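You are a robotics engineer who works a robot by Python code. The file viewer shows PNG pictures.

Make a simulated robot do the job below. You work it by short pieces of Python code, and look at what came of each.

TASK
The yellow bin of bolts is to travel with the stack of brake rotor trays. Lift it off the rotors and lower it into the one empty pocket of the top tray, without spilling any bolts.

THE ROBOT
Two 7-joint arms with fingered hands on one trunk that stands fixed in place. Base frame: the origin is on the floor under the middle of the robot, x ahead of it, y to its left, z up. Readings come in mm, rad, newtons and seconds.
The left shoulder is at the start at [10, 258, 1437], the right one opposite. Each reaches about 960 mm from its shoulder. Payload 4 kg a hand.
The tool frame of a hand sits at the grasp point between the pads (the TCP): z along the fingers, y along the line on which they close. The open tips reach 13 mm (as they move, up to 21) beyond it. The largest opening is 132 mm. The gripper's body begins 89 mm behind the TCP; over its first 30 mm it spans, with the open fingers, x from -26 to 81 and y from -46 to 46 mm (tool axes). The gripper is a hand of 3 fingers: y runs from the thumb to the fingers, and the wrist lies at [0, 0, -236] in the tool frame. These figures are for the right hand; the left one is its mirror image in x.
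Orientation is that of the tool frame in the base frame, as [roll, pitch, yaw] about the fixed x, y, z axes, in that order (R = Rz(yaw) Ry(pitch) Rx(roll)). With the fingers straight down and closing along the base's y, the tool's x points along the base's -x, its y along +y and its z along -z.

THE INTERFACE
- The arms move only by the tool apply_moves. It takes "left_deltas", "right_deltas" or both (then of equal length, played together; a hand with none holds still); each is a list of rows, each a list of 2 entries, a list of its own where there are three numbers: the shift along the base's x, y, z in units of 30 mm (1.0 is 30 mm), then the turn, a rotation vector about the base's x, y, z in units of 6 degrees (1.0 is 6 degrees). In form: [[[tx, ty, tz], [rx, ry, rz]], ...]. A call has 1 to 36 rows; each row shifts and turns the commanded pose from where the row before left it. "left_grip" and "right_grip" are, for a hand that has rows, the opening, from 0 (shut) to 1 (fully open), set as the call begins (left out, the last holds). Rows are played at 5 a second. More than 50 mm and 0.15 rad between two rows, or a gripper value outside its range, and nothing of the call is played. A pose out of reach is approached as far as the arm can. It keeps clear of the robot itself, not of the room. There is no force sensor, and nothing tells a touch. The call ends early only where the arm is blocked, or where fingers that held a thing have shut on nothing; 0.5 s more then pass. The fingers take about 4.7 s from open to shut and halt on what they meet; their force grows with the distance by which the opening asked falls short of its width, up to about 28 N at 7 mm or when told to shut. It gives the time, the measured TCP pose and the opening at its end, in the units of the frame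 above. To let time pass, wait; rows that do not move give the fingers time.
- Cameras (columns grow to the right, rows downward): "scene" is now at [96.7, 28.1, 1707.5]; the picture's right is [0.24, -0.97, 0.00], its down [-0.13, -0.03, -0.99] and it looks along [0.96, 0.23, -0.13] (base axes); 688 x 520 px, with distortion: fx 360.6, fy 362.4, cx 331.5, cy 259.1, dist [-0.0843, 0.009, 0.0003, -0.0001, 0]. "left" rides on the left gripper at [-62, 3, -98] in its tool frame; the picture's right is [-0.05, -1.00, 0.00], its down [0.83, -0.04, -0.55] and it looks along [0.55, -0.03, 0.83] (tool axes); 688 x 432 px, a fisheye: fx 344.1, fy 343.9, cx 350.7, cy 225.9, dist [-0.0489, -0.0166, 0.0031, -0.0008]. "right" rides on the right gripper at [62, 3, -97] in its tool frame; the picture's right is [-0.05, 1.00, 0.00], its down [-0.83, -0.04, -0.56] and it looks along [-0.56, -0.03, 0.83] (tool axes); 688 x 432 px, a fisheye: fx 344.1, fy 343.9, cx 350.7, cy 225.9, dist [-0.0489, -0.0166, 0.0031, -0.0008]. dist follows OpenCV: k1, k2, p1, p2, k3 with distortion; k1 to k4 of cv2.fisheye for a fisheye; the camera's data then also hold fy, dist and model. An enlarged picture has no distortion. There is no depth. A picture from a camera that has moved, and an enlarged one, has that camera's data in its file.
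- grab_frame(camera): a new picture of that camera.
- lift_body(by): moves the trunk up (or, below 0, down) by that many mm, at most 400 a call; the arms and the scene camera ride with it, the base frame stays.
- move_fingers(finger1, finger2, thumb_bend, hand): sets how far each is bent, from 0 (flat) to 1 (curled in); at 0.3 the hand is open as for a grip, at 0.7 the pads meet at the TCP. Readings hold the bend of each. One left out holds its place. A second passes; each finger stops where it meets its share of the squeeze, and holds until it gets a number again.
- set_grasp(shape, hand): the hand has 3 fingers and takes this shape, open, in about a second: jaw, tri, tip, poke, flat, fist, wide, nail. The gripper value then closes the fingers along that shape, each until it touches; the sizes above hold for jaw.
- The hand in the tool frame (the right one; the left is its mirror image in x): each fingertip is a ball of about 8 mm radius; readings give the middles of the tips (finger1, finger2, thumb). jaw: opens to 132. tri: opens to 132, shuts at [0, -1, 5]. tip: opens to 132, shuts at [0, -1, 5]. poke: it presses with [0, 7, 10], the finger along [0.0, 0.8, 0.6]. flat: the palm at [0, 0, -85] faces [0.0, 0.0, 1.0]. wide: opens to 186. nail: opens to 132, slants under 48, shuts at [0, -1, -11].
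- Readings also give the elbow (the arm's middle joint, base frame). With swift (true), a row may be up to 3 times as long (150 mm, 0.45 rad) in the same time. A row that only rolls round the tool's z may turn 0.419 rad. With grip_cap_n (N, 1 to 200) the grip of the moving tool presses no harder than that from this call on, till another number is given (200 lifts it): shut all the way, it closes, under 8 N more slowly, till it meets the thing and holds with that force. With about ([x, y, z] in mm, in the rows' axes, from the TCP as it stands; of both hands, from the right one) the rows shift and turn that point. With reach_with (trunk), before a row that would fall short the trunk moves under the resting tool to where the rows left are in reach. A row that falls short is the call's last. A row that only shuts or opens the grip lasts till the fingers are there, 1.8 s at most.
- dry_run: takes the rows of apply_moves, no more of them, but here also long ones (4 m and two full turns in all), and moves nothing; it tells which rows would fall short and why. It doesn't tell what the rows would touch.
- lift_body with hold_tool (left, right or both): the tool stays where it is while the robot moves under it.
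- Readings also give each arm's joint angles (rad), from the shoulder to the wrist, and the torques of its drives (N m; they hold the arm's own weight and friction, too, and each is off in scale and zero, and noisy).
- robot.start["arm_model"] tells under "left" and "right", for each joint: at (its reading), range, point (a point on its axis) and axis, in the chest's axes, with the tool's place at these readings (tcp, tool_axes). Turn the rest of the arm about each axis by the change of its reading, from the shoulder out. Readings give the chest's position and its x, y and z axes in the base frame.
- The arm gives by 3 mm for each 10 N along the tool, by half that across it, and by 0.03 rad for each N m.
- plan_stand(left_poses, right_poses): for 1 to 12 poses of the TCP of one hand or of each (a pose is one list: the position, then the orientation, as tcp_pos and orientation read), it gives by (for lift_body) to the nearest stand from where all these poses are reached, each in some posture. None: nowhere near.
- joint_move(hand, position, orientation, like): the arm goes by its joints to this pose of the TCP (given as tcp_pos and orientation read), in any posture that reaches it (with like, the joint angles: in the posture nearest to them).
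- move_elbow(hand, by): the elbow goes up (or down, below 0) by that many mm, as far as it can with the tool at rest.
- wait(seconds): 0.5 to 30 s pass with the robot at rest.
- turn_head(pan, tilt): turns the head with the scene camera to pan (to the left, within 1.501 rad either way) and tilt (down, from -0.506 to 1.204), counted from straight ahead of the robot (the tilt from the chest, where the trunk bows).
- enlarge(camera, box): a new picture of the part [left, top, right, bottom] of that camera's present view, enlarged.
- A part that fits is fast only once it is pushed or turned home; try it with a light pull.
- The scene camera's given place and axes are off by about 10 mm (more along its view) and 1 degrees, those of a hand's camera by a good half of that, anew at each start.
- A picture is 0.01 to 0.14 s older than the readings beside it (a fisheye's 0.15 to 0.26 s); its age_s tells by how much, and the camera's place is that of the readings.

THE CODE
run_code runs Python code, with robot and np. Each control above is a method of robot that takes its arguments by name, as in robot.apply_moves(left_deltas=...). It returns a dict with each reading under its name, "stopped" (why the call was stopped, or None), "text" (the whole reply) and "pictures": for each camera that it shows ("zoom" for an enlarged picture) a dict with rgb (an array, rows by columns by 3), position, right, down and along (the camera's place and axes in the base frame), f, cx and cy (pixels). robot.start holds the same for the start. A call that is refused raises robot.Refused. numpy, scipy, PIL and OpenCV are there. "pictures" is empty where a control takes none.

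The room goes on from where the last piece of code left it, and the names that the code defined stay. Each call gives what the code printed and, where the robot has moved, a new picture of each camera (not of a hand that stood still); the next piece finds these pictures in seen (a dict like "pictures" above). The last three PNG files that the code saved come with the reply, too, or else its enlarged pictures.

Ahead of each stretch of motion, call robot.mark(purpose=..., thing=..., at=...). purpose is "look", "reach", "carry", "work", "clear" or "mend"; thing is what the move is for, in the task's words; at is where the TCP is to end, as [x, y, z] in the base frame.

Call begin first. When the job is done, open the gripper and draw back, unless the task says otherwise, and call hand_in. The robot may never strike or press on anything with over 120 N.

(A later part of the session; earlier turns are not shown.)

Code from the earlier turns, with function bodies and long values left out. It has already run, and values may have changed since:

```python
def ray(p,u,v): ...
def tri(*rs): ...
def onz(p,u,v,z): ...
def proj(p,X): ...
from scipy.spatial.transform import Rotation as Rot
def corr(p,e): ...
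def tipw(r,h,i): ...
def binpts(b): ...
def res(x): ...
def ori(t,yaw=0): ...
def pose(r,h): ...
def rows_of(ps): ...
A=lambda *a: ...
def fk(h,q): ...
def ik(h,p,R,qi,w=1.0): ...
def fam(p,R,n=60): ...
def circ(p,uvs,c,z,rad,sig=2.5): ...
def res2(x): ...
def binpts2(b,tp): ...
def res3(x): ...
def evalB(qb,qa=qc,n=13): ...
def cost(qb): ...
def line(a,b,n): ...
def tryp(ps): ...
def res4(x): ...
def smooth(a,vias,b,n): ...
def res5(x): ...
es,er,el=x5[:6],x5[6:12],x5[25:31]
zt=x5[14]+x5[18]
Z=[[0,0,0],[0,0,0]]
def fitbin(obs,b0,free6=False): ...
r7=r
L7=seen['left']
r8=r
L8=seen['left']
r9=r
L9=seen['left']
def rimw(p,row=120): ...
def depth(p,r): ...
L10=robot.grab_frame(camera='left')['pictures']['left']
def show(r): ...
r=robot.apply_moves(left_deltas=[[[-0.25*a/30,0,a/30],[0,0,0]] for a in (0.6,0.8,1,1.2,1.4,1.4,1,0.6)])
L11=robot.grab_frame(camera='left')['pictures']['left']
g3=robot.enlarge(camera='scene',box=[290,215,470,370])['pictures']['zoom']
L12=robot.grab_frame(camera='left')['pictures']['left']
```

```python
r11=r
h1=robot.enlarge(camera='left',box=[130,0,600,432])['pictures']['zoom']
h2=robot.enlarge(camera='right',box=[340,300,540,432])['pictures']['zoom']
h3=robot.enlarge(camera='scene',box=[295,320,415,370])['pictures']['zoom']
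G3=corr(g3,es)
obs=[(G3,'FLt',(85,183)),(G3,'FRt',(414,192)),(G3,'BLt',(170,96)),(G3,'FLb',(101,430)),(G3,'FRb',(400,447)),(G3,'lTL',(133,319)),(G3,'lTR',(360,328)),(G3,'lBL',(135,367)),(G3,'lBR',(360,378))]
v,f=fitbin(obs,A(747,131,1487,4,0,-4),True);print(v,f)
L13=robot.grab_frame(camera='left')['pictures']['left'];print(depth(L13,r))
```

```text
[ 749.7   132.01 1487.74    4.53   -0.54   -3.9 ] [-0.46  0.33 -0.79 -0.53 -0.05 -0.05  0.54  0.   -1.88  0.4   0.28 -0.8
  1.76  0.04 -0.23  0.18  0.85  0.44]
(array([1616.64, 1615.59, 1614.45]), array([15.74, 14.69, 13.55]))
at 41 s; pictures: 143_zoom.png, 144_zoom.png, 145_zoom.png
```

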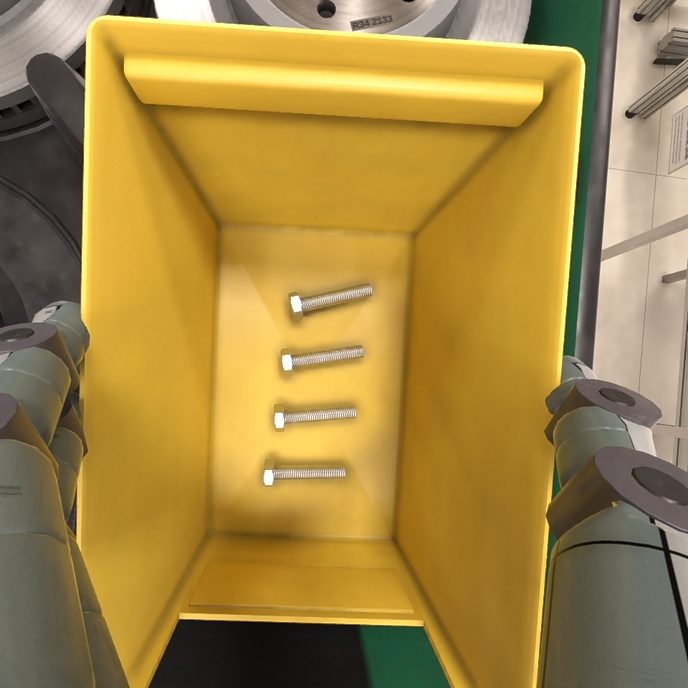

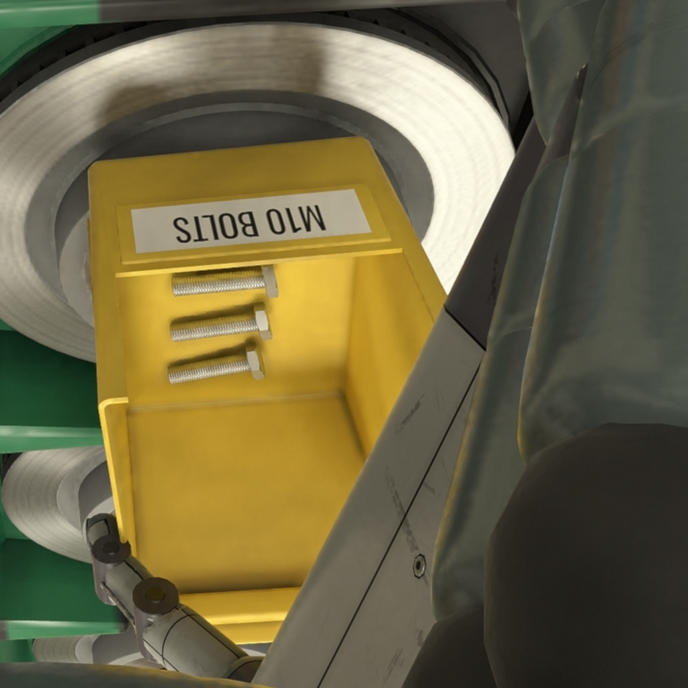

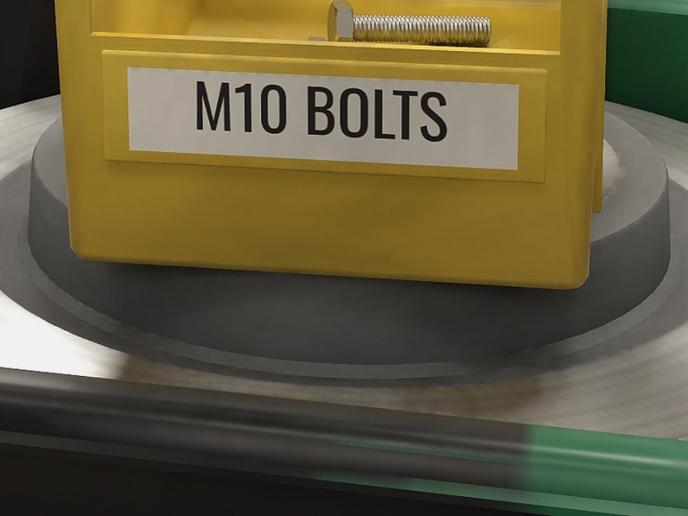

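```python
cur=pose(r11,'left');RC=cur[1]
T=A(750,138,1619)
ps=smooth(cur,[],(T,RC),11)
tail=[(A(738,300,1616),RC),(A(742,470,1590),RC),(A(753,496,1572),RC),(A(756,496,1554),RC)]
tx=robot.dry_run(left_deltas=rows_of(ps+tail))['text'];print(tx)
if tx.startswith('every'):
    robot.mark(purpose='carry',thing='yellow bin of bolts',at=T.tolist())
    r=robot.apply_moves(left_deltas=rows_of(ps));show(r)
    L14=robot.grab_frame(camera='left')['pictures']['left'];print(depth(L14,r))
    g4=robot.enlarge(camera='scene',box=[280,205,460,360])['pictures']['zoom']
    h4=robot.enlarge(camera='left',box=[130,0,600,432])['pictures']['zoom']
    L15=robot.grab_frame(camera='left')['pictures']['left'];print(depth(L15,r))
```

```text
every row is in reach
left fingertips at the last pose, as now bent (base frame): [[760.0, 576.0, 1561.0], [738.0, 576.0, 1549.0], [761.0, 412.0, 1557.0]]
{'time': 43.4, 'left_tcp_pos': [749.5, 138.3, 1620.6], 'left_orientation': [3.139, 0.611, -3.064], 'left_gripper_width': 152.7, 'left_bend': [0.25, 0.24, 0.11], 'left_fingertips': [[-12.2, 80.5, 2.0], [11.7, 80.8, -0.8], [-0.1, -83.8, -1.9]], 'left_joint torques': [27.82, 2.17, 4.22, 2.51, -1.59, 0.99, 0.06], 'stopped': None}
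(array([1635.86, 1634.79, 1633.76]), array([15.26, 14.19, 13.16]))
(array([1635.93, 1634.86, 1633.82]), array([15.33, 14.26, 13.22]))
at 43 s; pictures: scene, left, 150_zoom.png, 151_zoom.png
```

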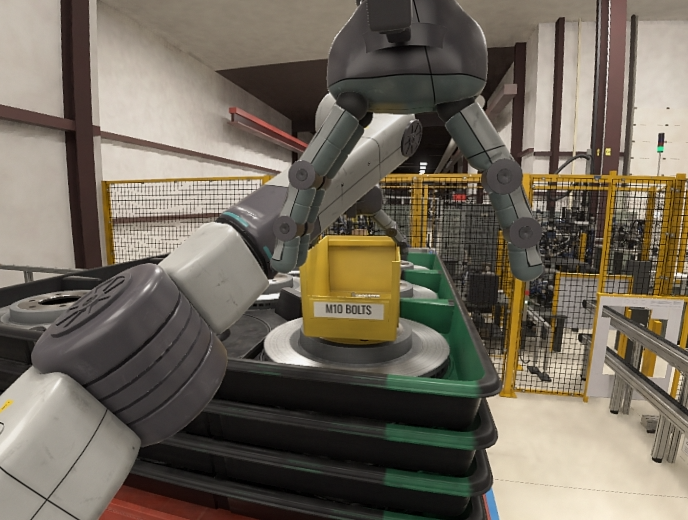

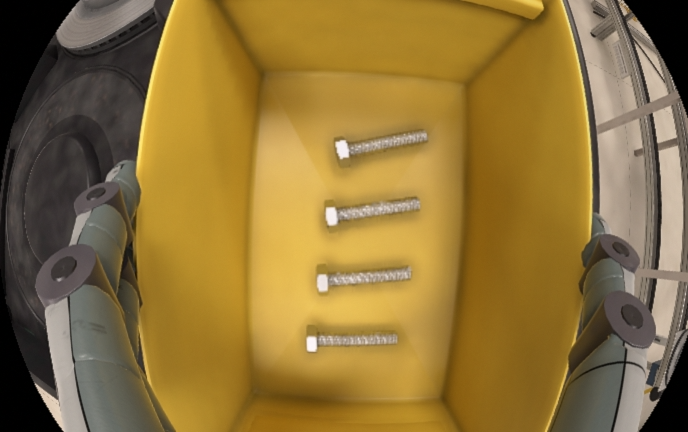

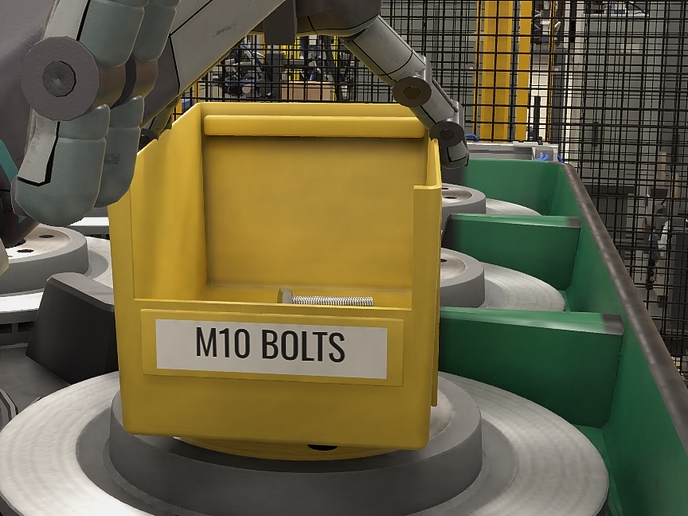

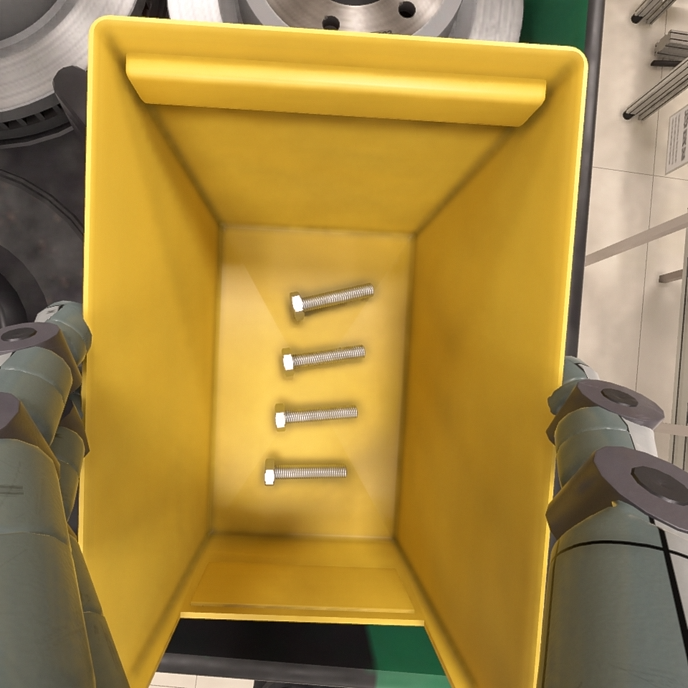

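```python
r12=r;cur=pose(r12,'left');RC=cur[1]
T=A(750,497,1580)
ps=smooth(cur,[A(741,250,1621),A(739,360,1615),A(744,450,1598)],(T,RC),27)
print(np.array([p[0] for p in ps])[::3])
tx=robot.dry_run(left_deltas=rows_of(ps+[(A(756,497,1552),RC)]))['text'];print(tx)
if tx.startswith('every'):
    robot.mark(purpose='carry',thing='yellow bin of bolts',at=T.tolist())
    r=robot.apply_moves(left_deltas=rows_of(ps));show(r);print(r['left_elbow'])
    L16=robot.grab_frame(camera='left')['pictures']['left'];print(depth(L16,r))
    g5=robot.enlarge(camera='scene',box=[100,235,280,375])['pictures']['zoom']
    h5=robot.enlarge(camera='left',box=[40,0,660,432])['pictures']['zoom']
```

```text
[[ 749.5   138.3  1620.6 ]
 [ 748.41  150.76 1620.76]
 [ 745.57  184.17 1621.13]
 [ 742.01  232.55 1621.2 ]
 [ 739.38  289.95 1619.9 ]
 [ 738.86  350.38 1615.95]
 [ 740.67  407.59 1608.4 ]
 [ 744.48  454.41 1596.56]
 [ 748.41  485.52 1584.76]
 [ 750.    497.   1580.  ]]
every row is in reach
left fingertips at the last pose, as now bent (base frame): [[760.0, 576.0, 1557.0], [738.0, 576.0, 1546.0], [761.0, 412.0, 1553.0]]
{'time': 49.3, 'left_tcp_pos': [749.4, 498.5, 1579.5], 'left_orientation': [3.141, 0.611, -3.064], 'left_gripper_width': 151.6, 'left_bend': [0.25, 0.24, 0.11], 'left_fingertips': [[-12.4, 79.6, 2.4], [11.9, 81.8, 0.0], [-0.1, -83.8, -1.9]], 'left_joint torques': [27.36, -3.79, 3.47, 4.82, -1.09, 1.12, 0.13], 'stopped': None}
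[294.6, 379.5, 1583.6]
(array([1595.23, 1594.  , 1592.79]), array([15.73, 14.5 , 13.29]))
at 49 s; pictures: scene, left, 157_zoom.png, 158_zoom.png
```

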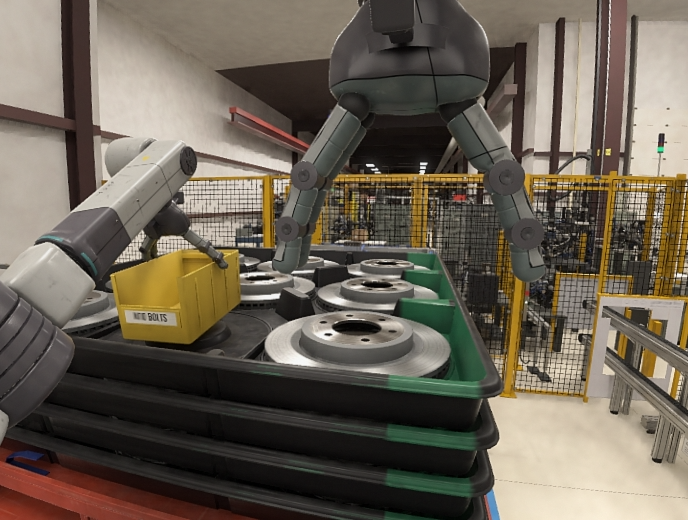

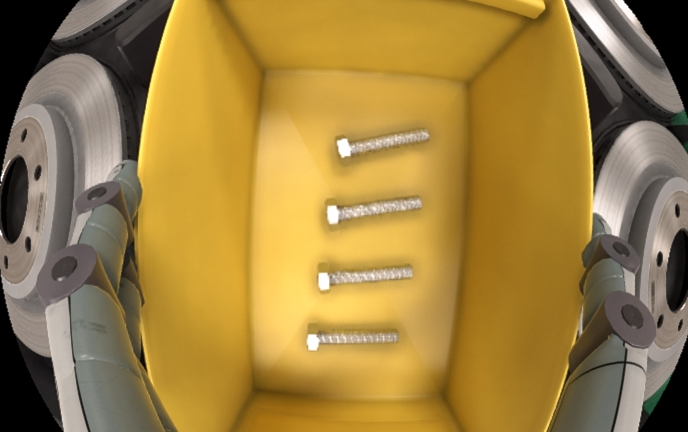

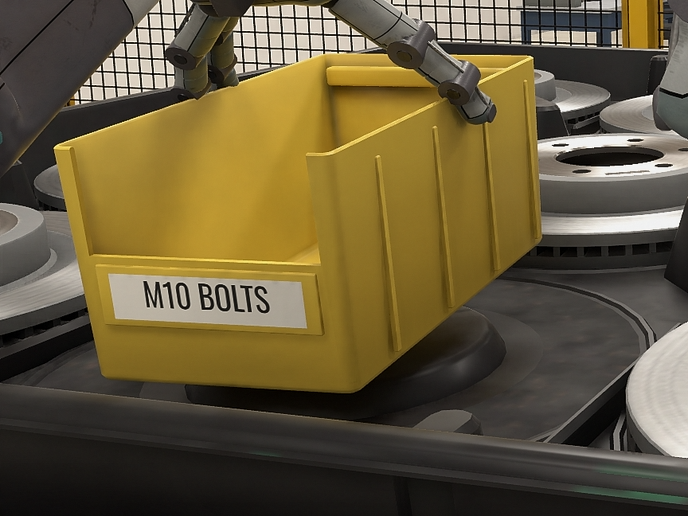

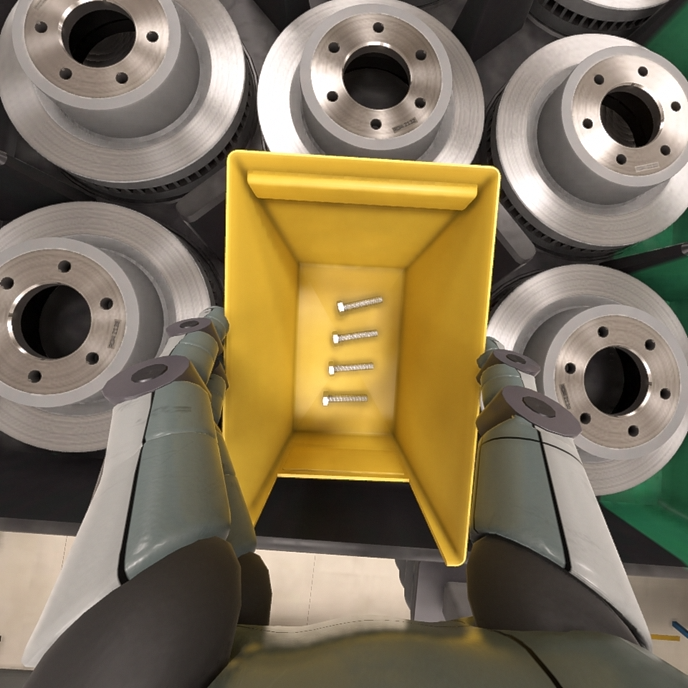

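```python
r13=r;G5,H5=corr(g5,es),corr(h5,el)
obs=[(G5,'FLt',(53,145)),(G5,'FRt',(329,154)),(G5,'BLt',(323,53)),(G5,'BRt',(534,56)),(G5,'FLb',(101,376)),(G5,'FRb',(354,393)),(G5,'lTL',(108,273)),(G5,'lTR',(302,281)),(G5,'lBL',(115,318)),(G5,'lBR',(307,328)),(H5,'BLt',(227,149)),(H5,'BRt',(501,167)),(H5,'FRt',(466,567)),(H5,'lipL',(277,477)),(H5,'lipR',(410,483))]
v,f=fitbin(obs,A(740,495,1466,4,0,-4),True);print(v,f)
a=onz(H5,56,321,1479);b=onz(H5,617,381,1479);c=onz(H5,377,75,1479)
print(a,b,(a+b)/2,c,np.degrees(np.arctan2(-(a-b)[0],(a-b)[1])))
```

```text
[ 742.8   495.46 1464.5     4.09   -0.62   -4.38] [-1.7   0.03 -0.05 -0.29  1.76 -0.51  1.1   0.04 -0.96  0.6  -0.79  0.1
  1.42 -1.55  1.41  0.07  2.55 -0.55  2.9   0.28 -2.18  0.87 -0.54  1.42
 -2.8   1.92 -0.53  0.92 -2.87 -0.01]
[ 738.55  848.94 1479.  ] [ 748.51  139.7  1479.  ] [ 743.53  494.32 1479.  ] [1113.36  500.12 1479.  ] 0.804965789327677
at 49 s; pictures: none, as the robot has not moved
```

```python
cur=pose(r13,'left');Rb=Rot.from_euler('xyz',[v[4],v[5],v[3]],degrees=True)
for pitch in (-0.3,-1.2,-2.2,-3.2,-4.4):
    dR=Rot.from_euler('xyz',[0,pitch,3.0],degrees=True)*Rb.inv()
    T=A(742.5,494.5,1440.5)+dR.apply(cur[0]-v[:3]);RT=dR*cur[1]
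    ps=smooth(cur,[],(T,RT),12)
    tx=robot.dry_run(left_deltas=rows_of(ps))['text'];print(pitch,T,tx.split('\n')[0])
    if tx.startswith('every'): break
if tx.startswith('every'):
    robot.mark(purpose='carry',thing='yellow bin of bolts',at=T.tolist())
    r=robot.apply_moves(left_deltas=rows_of(ps));show(r)
    L17=robot.grab_frame(camera='left')['pictures']['left'];print(depth(L17,r))
    g6=robot.enlarge(camera='scene',box=[100,245,280,385])['pictures']['zoom']
    h6=robot.enlarge(camera='left',box=[40,0,660,432])['pictures']['zoom']
```

```text
-0.3 [ 757.38  496.61 1554.74] left hand would fall short: row 5 (row 5: the arm is stretched; short by 3.0 mm and 0.017 rad; no clear posture reaches the last pose from here; it does with the tool turned by [0.332, -0.349, 0.192] rad about the base axes; with reach_with the robot looks for a place from which the rows are in reach)
-1.2 [ 755.59  496.52 1554.96] left hand would fall short: row 9 (row 9: the arm is stretched; short by 3.0 mm and 0.017 rad; no clear posture reaches the last pose from here; it does with the tool turned by [0.017, -0.262, 0.0] rad about the base axes; with reach_with the robot looks for a place from which the rows are in reach)
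-2.2 [ 753.59  496.41 1555.18] every row is in reach
{'time': 52.1, 'left_tcp_pos': [752.3, 495.5, 1556.7], 'left_orientation': [3.115, 0.577, -3.099], 'left_gripper_width': 152.0, 'left_bend': [0.26, 0.24, 0.11], 'left_fingertips': [[-12.4, 79.6, 2.4], [11.9, 81.8, 0.0], [0.1, -85.0, -2.1]], 'left_joint torques': [22.23, -3.37, 3.26, 2.67, -0.36, -0.24, 0.27], 'stopped': None}
(array([1567.8 , 1567.56, 1567.48]), array([11.1 , 10.86, 10.78]))
at 52 s; pictures: scene, left, 165_zoom.png, 166_zoom.png
```

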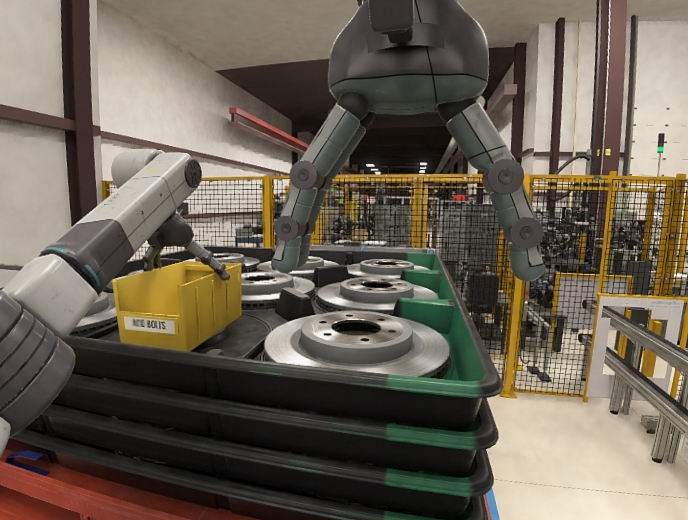

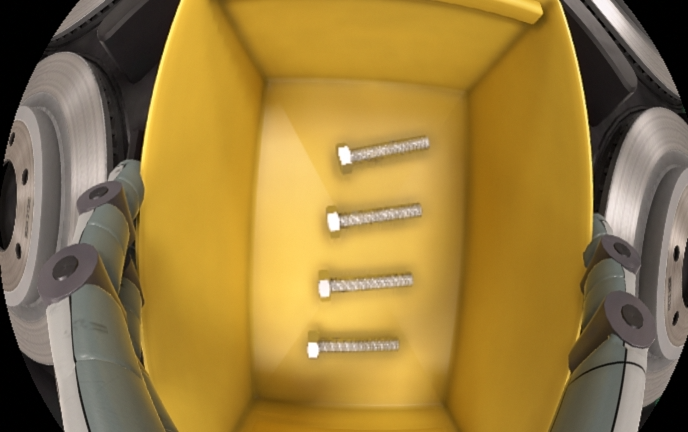

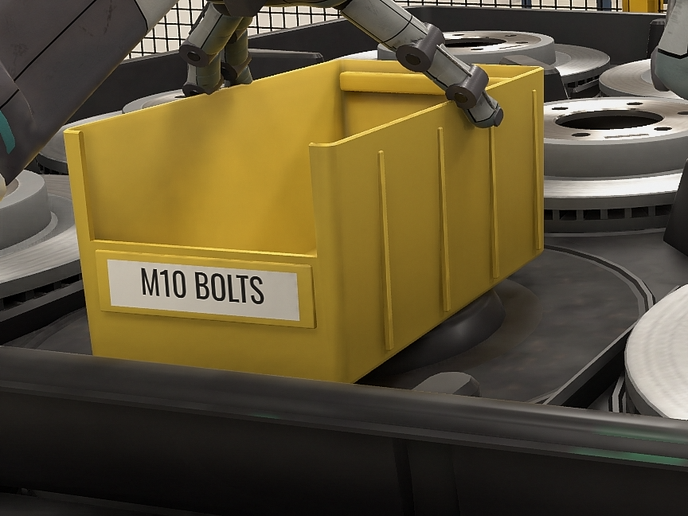

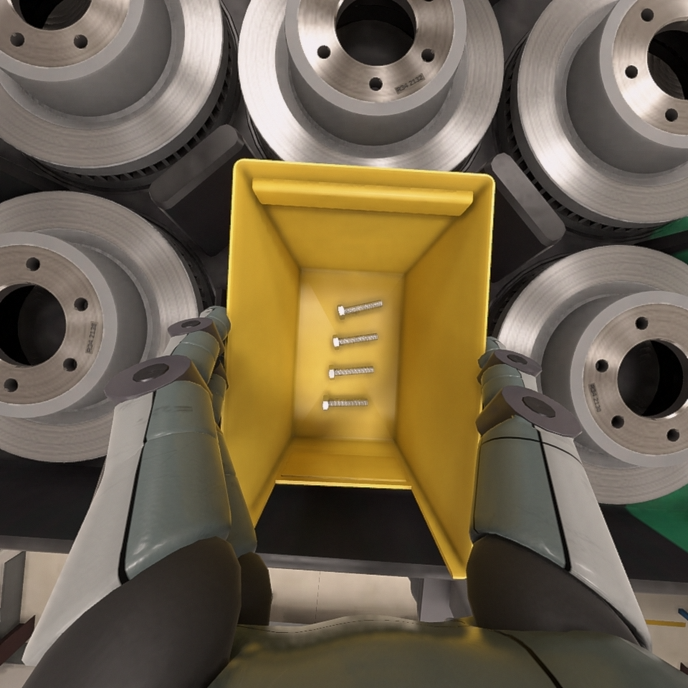

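```python
r14=r
robot.mark(purpose='clear',thing='yellow bin of bolts',at=[540,470,1690])
r=robot.apply_moves(left_deltas=[Z],left_grip=1.0);show(r)
```

```text
{'time': 54.2, 'left_tcp_pos': [752.0, 493.3, 1555.8], 'left_orientation': [3.125, 0.575, -3.089], 'left_gripper_width': 184.4, 'left_bend': [0.04, 0.02, 0.0], 'left_fingertips': [[-11.9, 100.0, -11.0], [12.3, 102.0, -13.8], [0.6, -101.2, -15.5]], 'left_joint torques': [23.48, -2.81, 3.47, 4.06, -0.86, 0.37, 0.04], 'stopped': None}
at 54 s; pictures: scene, left
```

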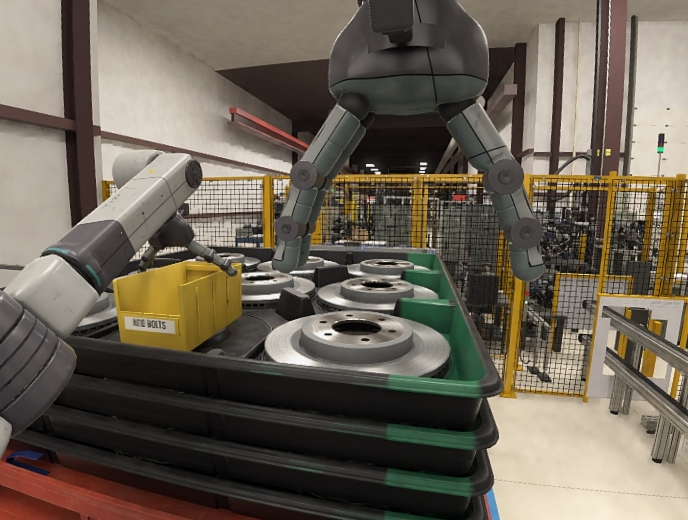

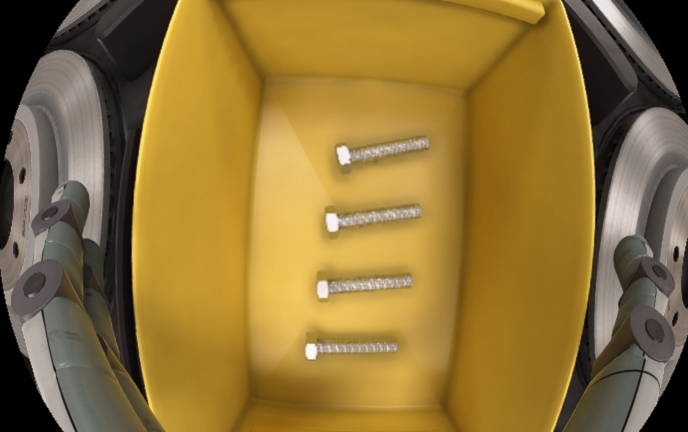

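```python
cur=pose(r,'left');T=A(560,480,1690)
ps=smooth(cur,[A(712,491,1605)],(T,ori(50,2)),13)
tx=robot.dry_run(left_deltas=rows_of(ps))['text'];print(tx)
if tx.startswith('every'):
    robot.mark(purpose='clear',thing='yellow bin of bolts',at=T.tolist())
    r=robot.apply_moves(left_deltas=rows_of(ps));show(r)
    g7=robot.enlarge(camera='scene',box=[100,245,280,385])['pictures']['zoom']
    h7=robot.enlarge(camera='left',box=[160,0,520,300])['pictures']['zoom']
```

```text
every row is in reach
left fingertips at the last pose, as now bent (base frame): [[557.0, 581.0, 1706.0], [540.0, 582.0, 1689.0], [553.0, 379.0, 1700.0]]
{'time': 57.8, 'left_tcp_pos': [561.0, 481.2, 1691.9], 'left_orientation': [3.14, 0.871, -3.11], 'left_gripper_width': 184.4, 'left_bend': [0.04, 0.02, 0.0], 'left_fingertips': [[-11.9, 100.0, -11.0], [12.3, 102.0, -13.8], [0.6, -101.2, -15.5]], 'left_joint torques': [14.44, -5.38, 6.49, 0.18, -0.85, 0.63, -0.04], 'stopped': None}
at 58 s; pictures: scene, left, 172_zoom.png, 173_zoom.png
```

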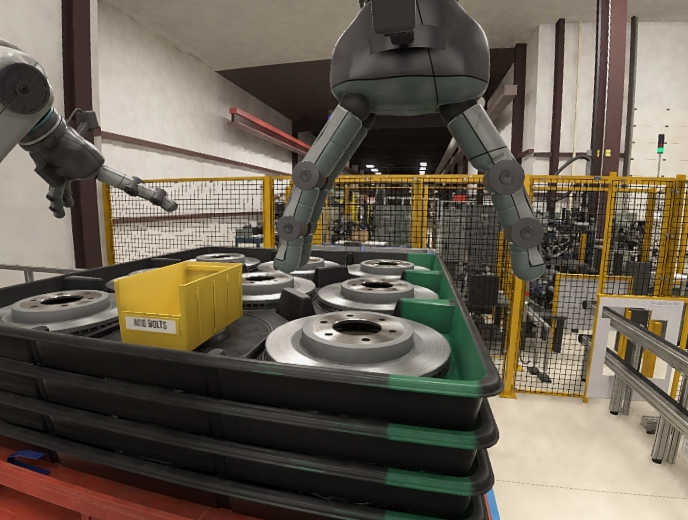

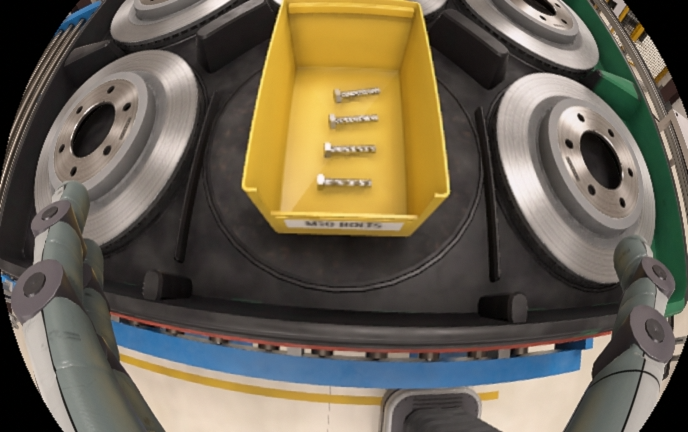

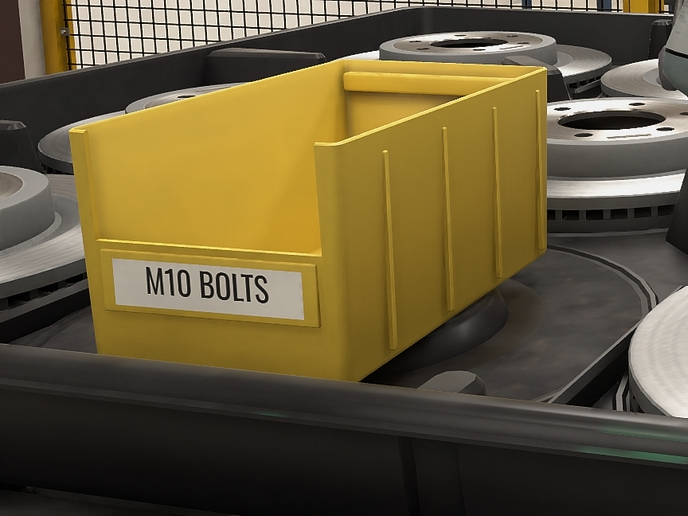

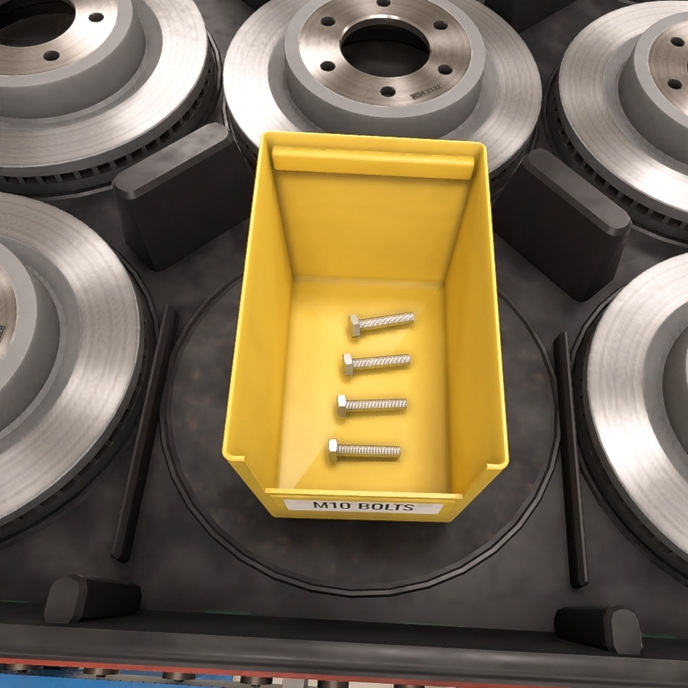

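Request:
hand_in()

```text
Handed in.
```

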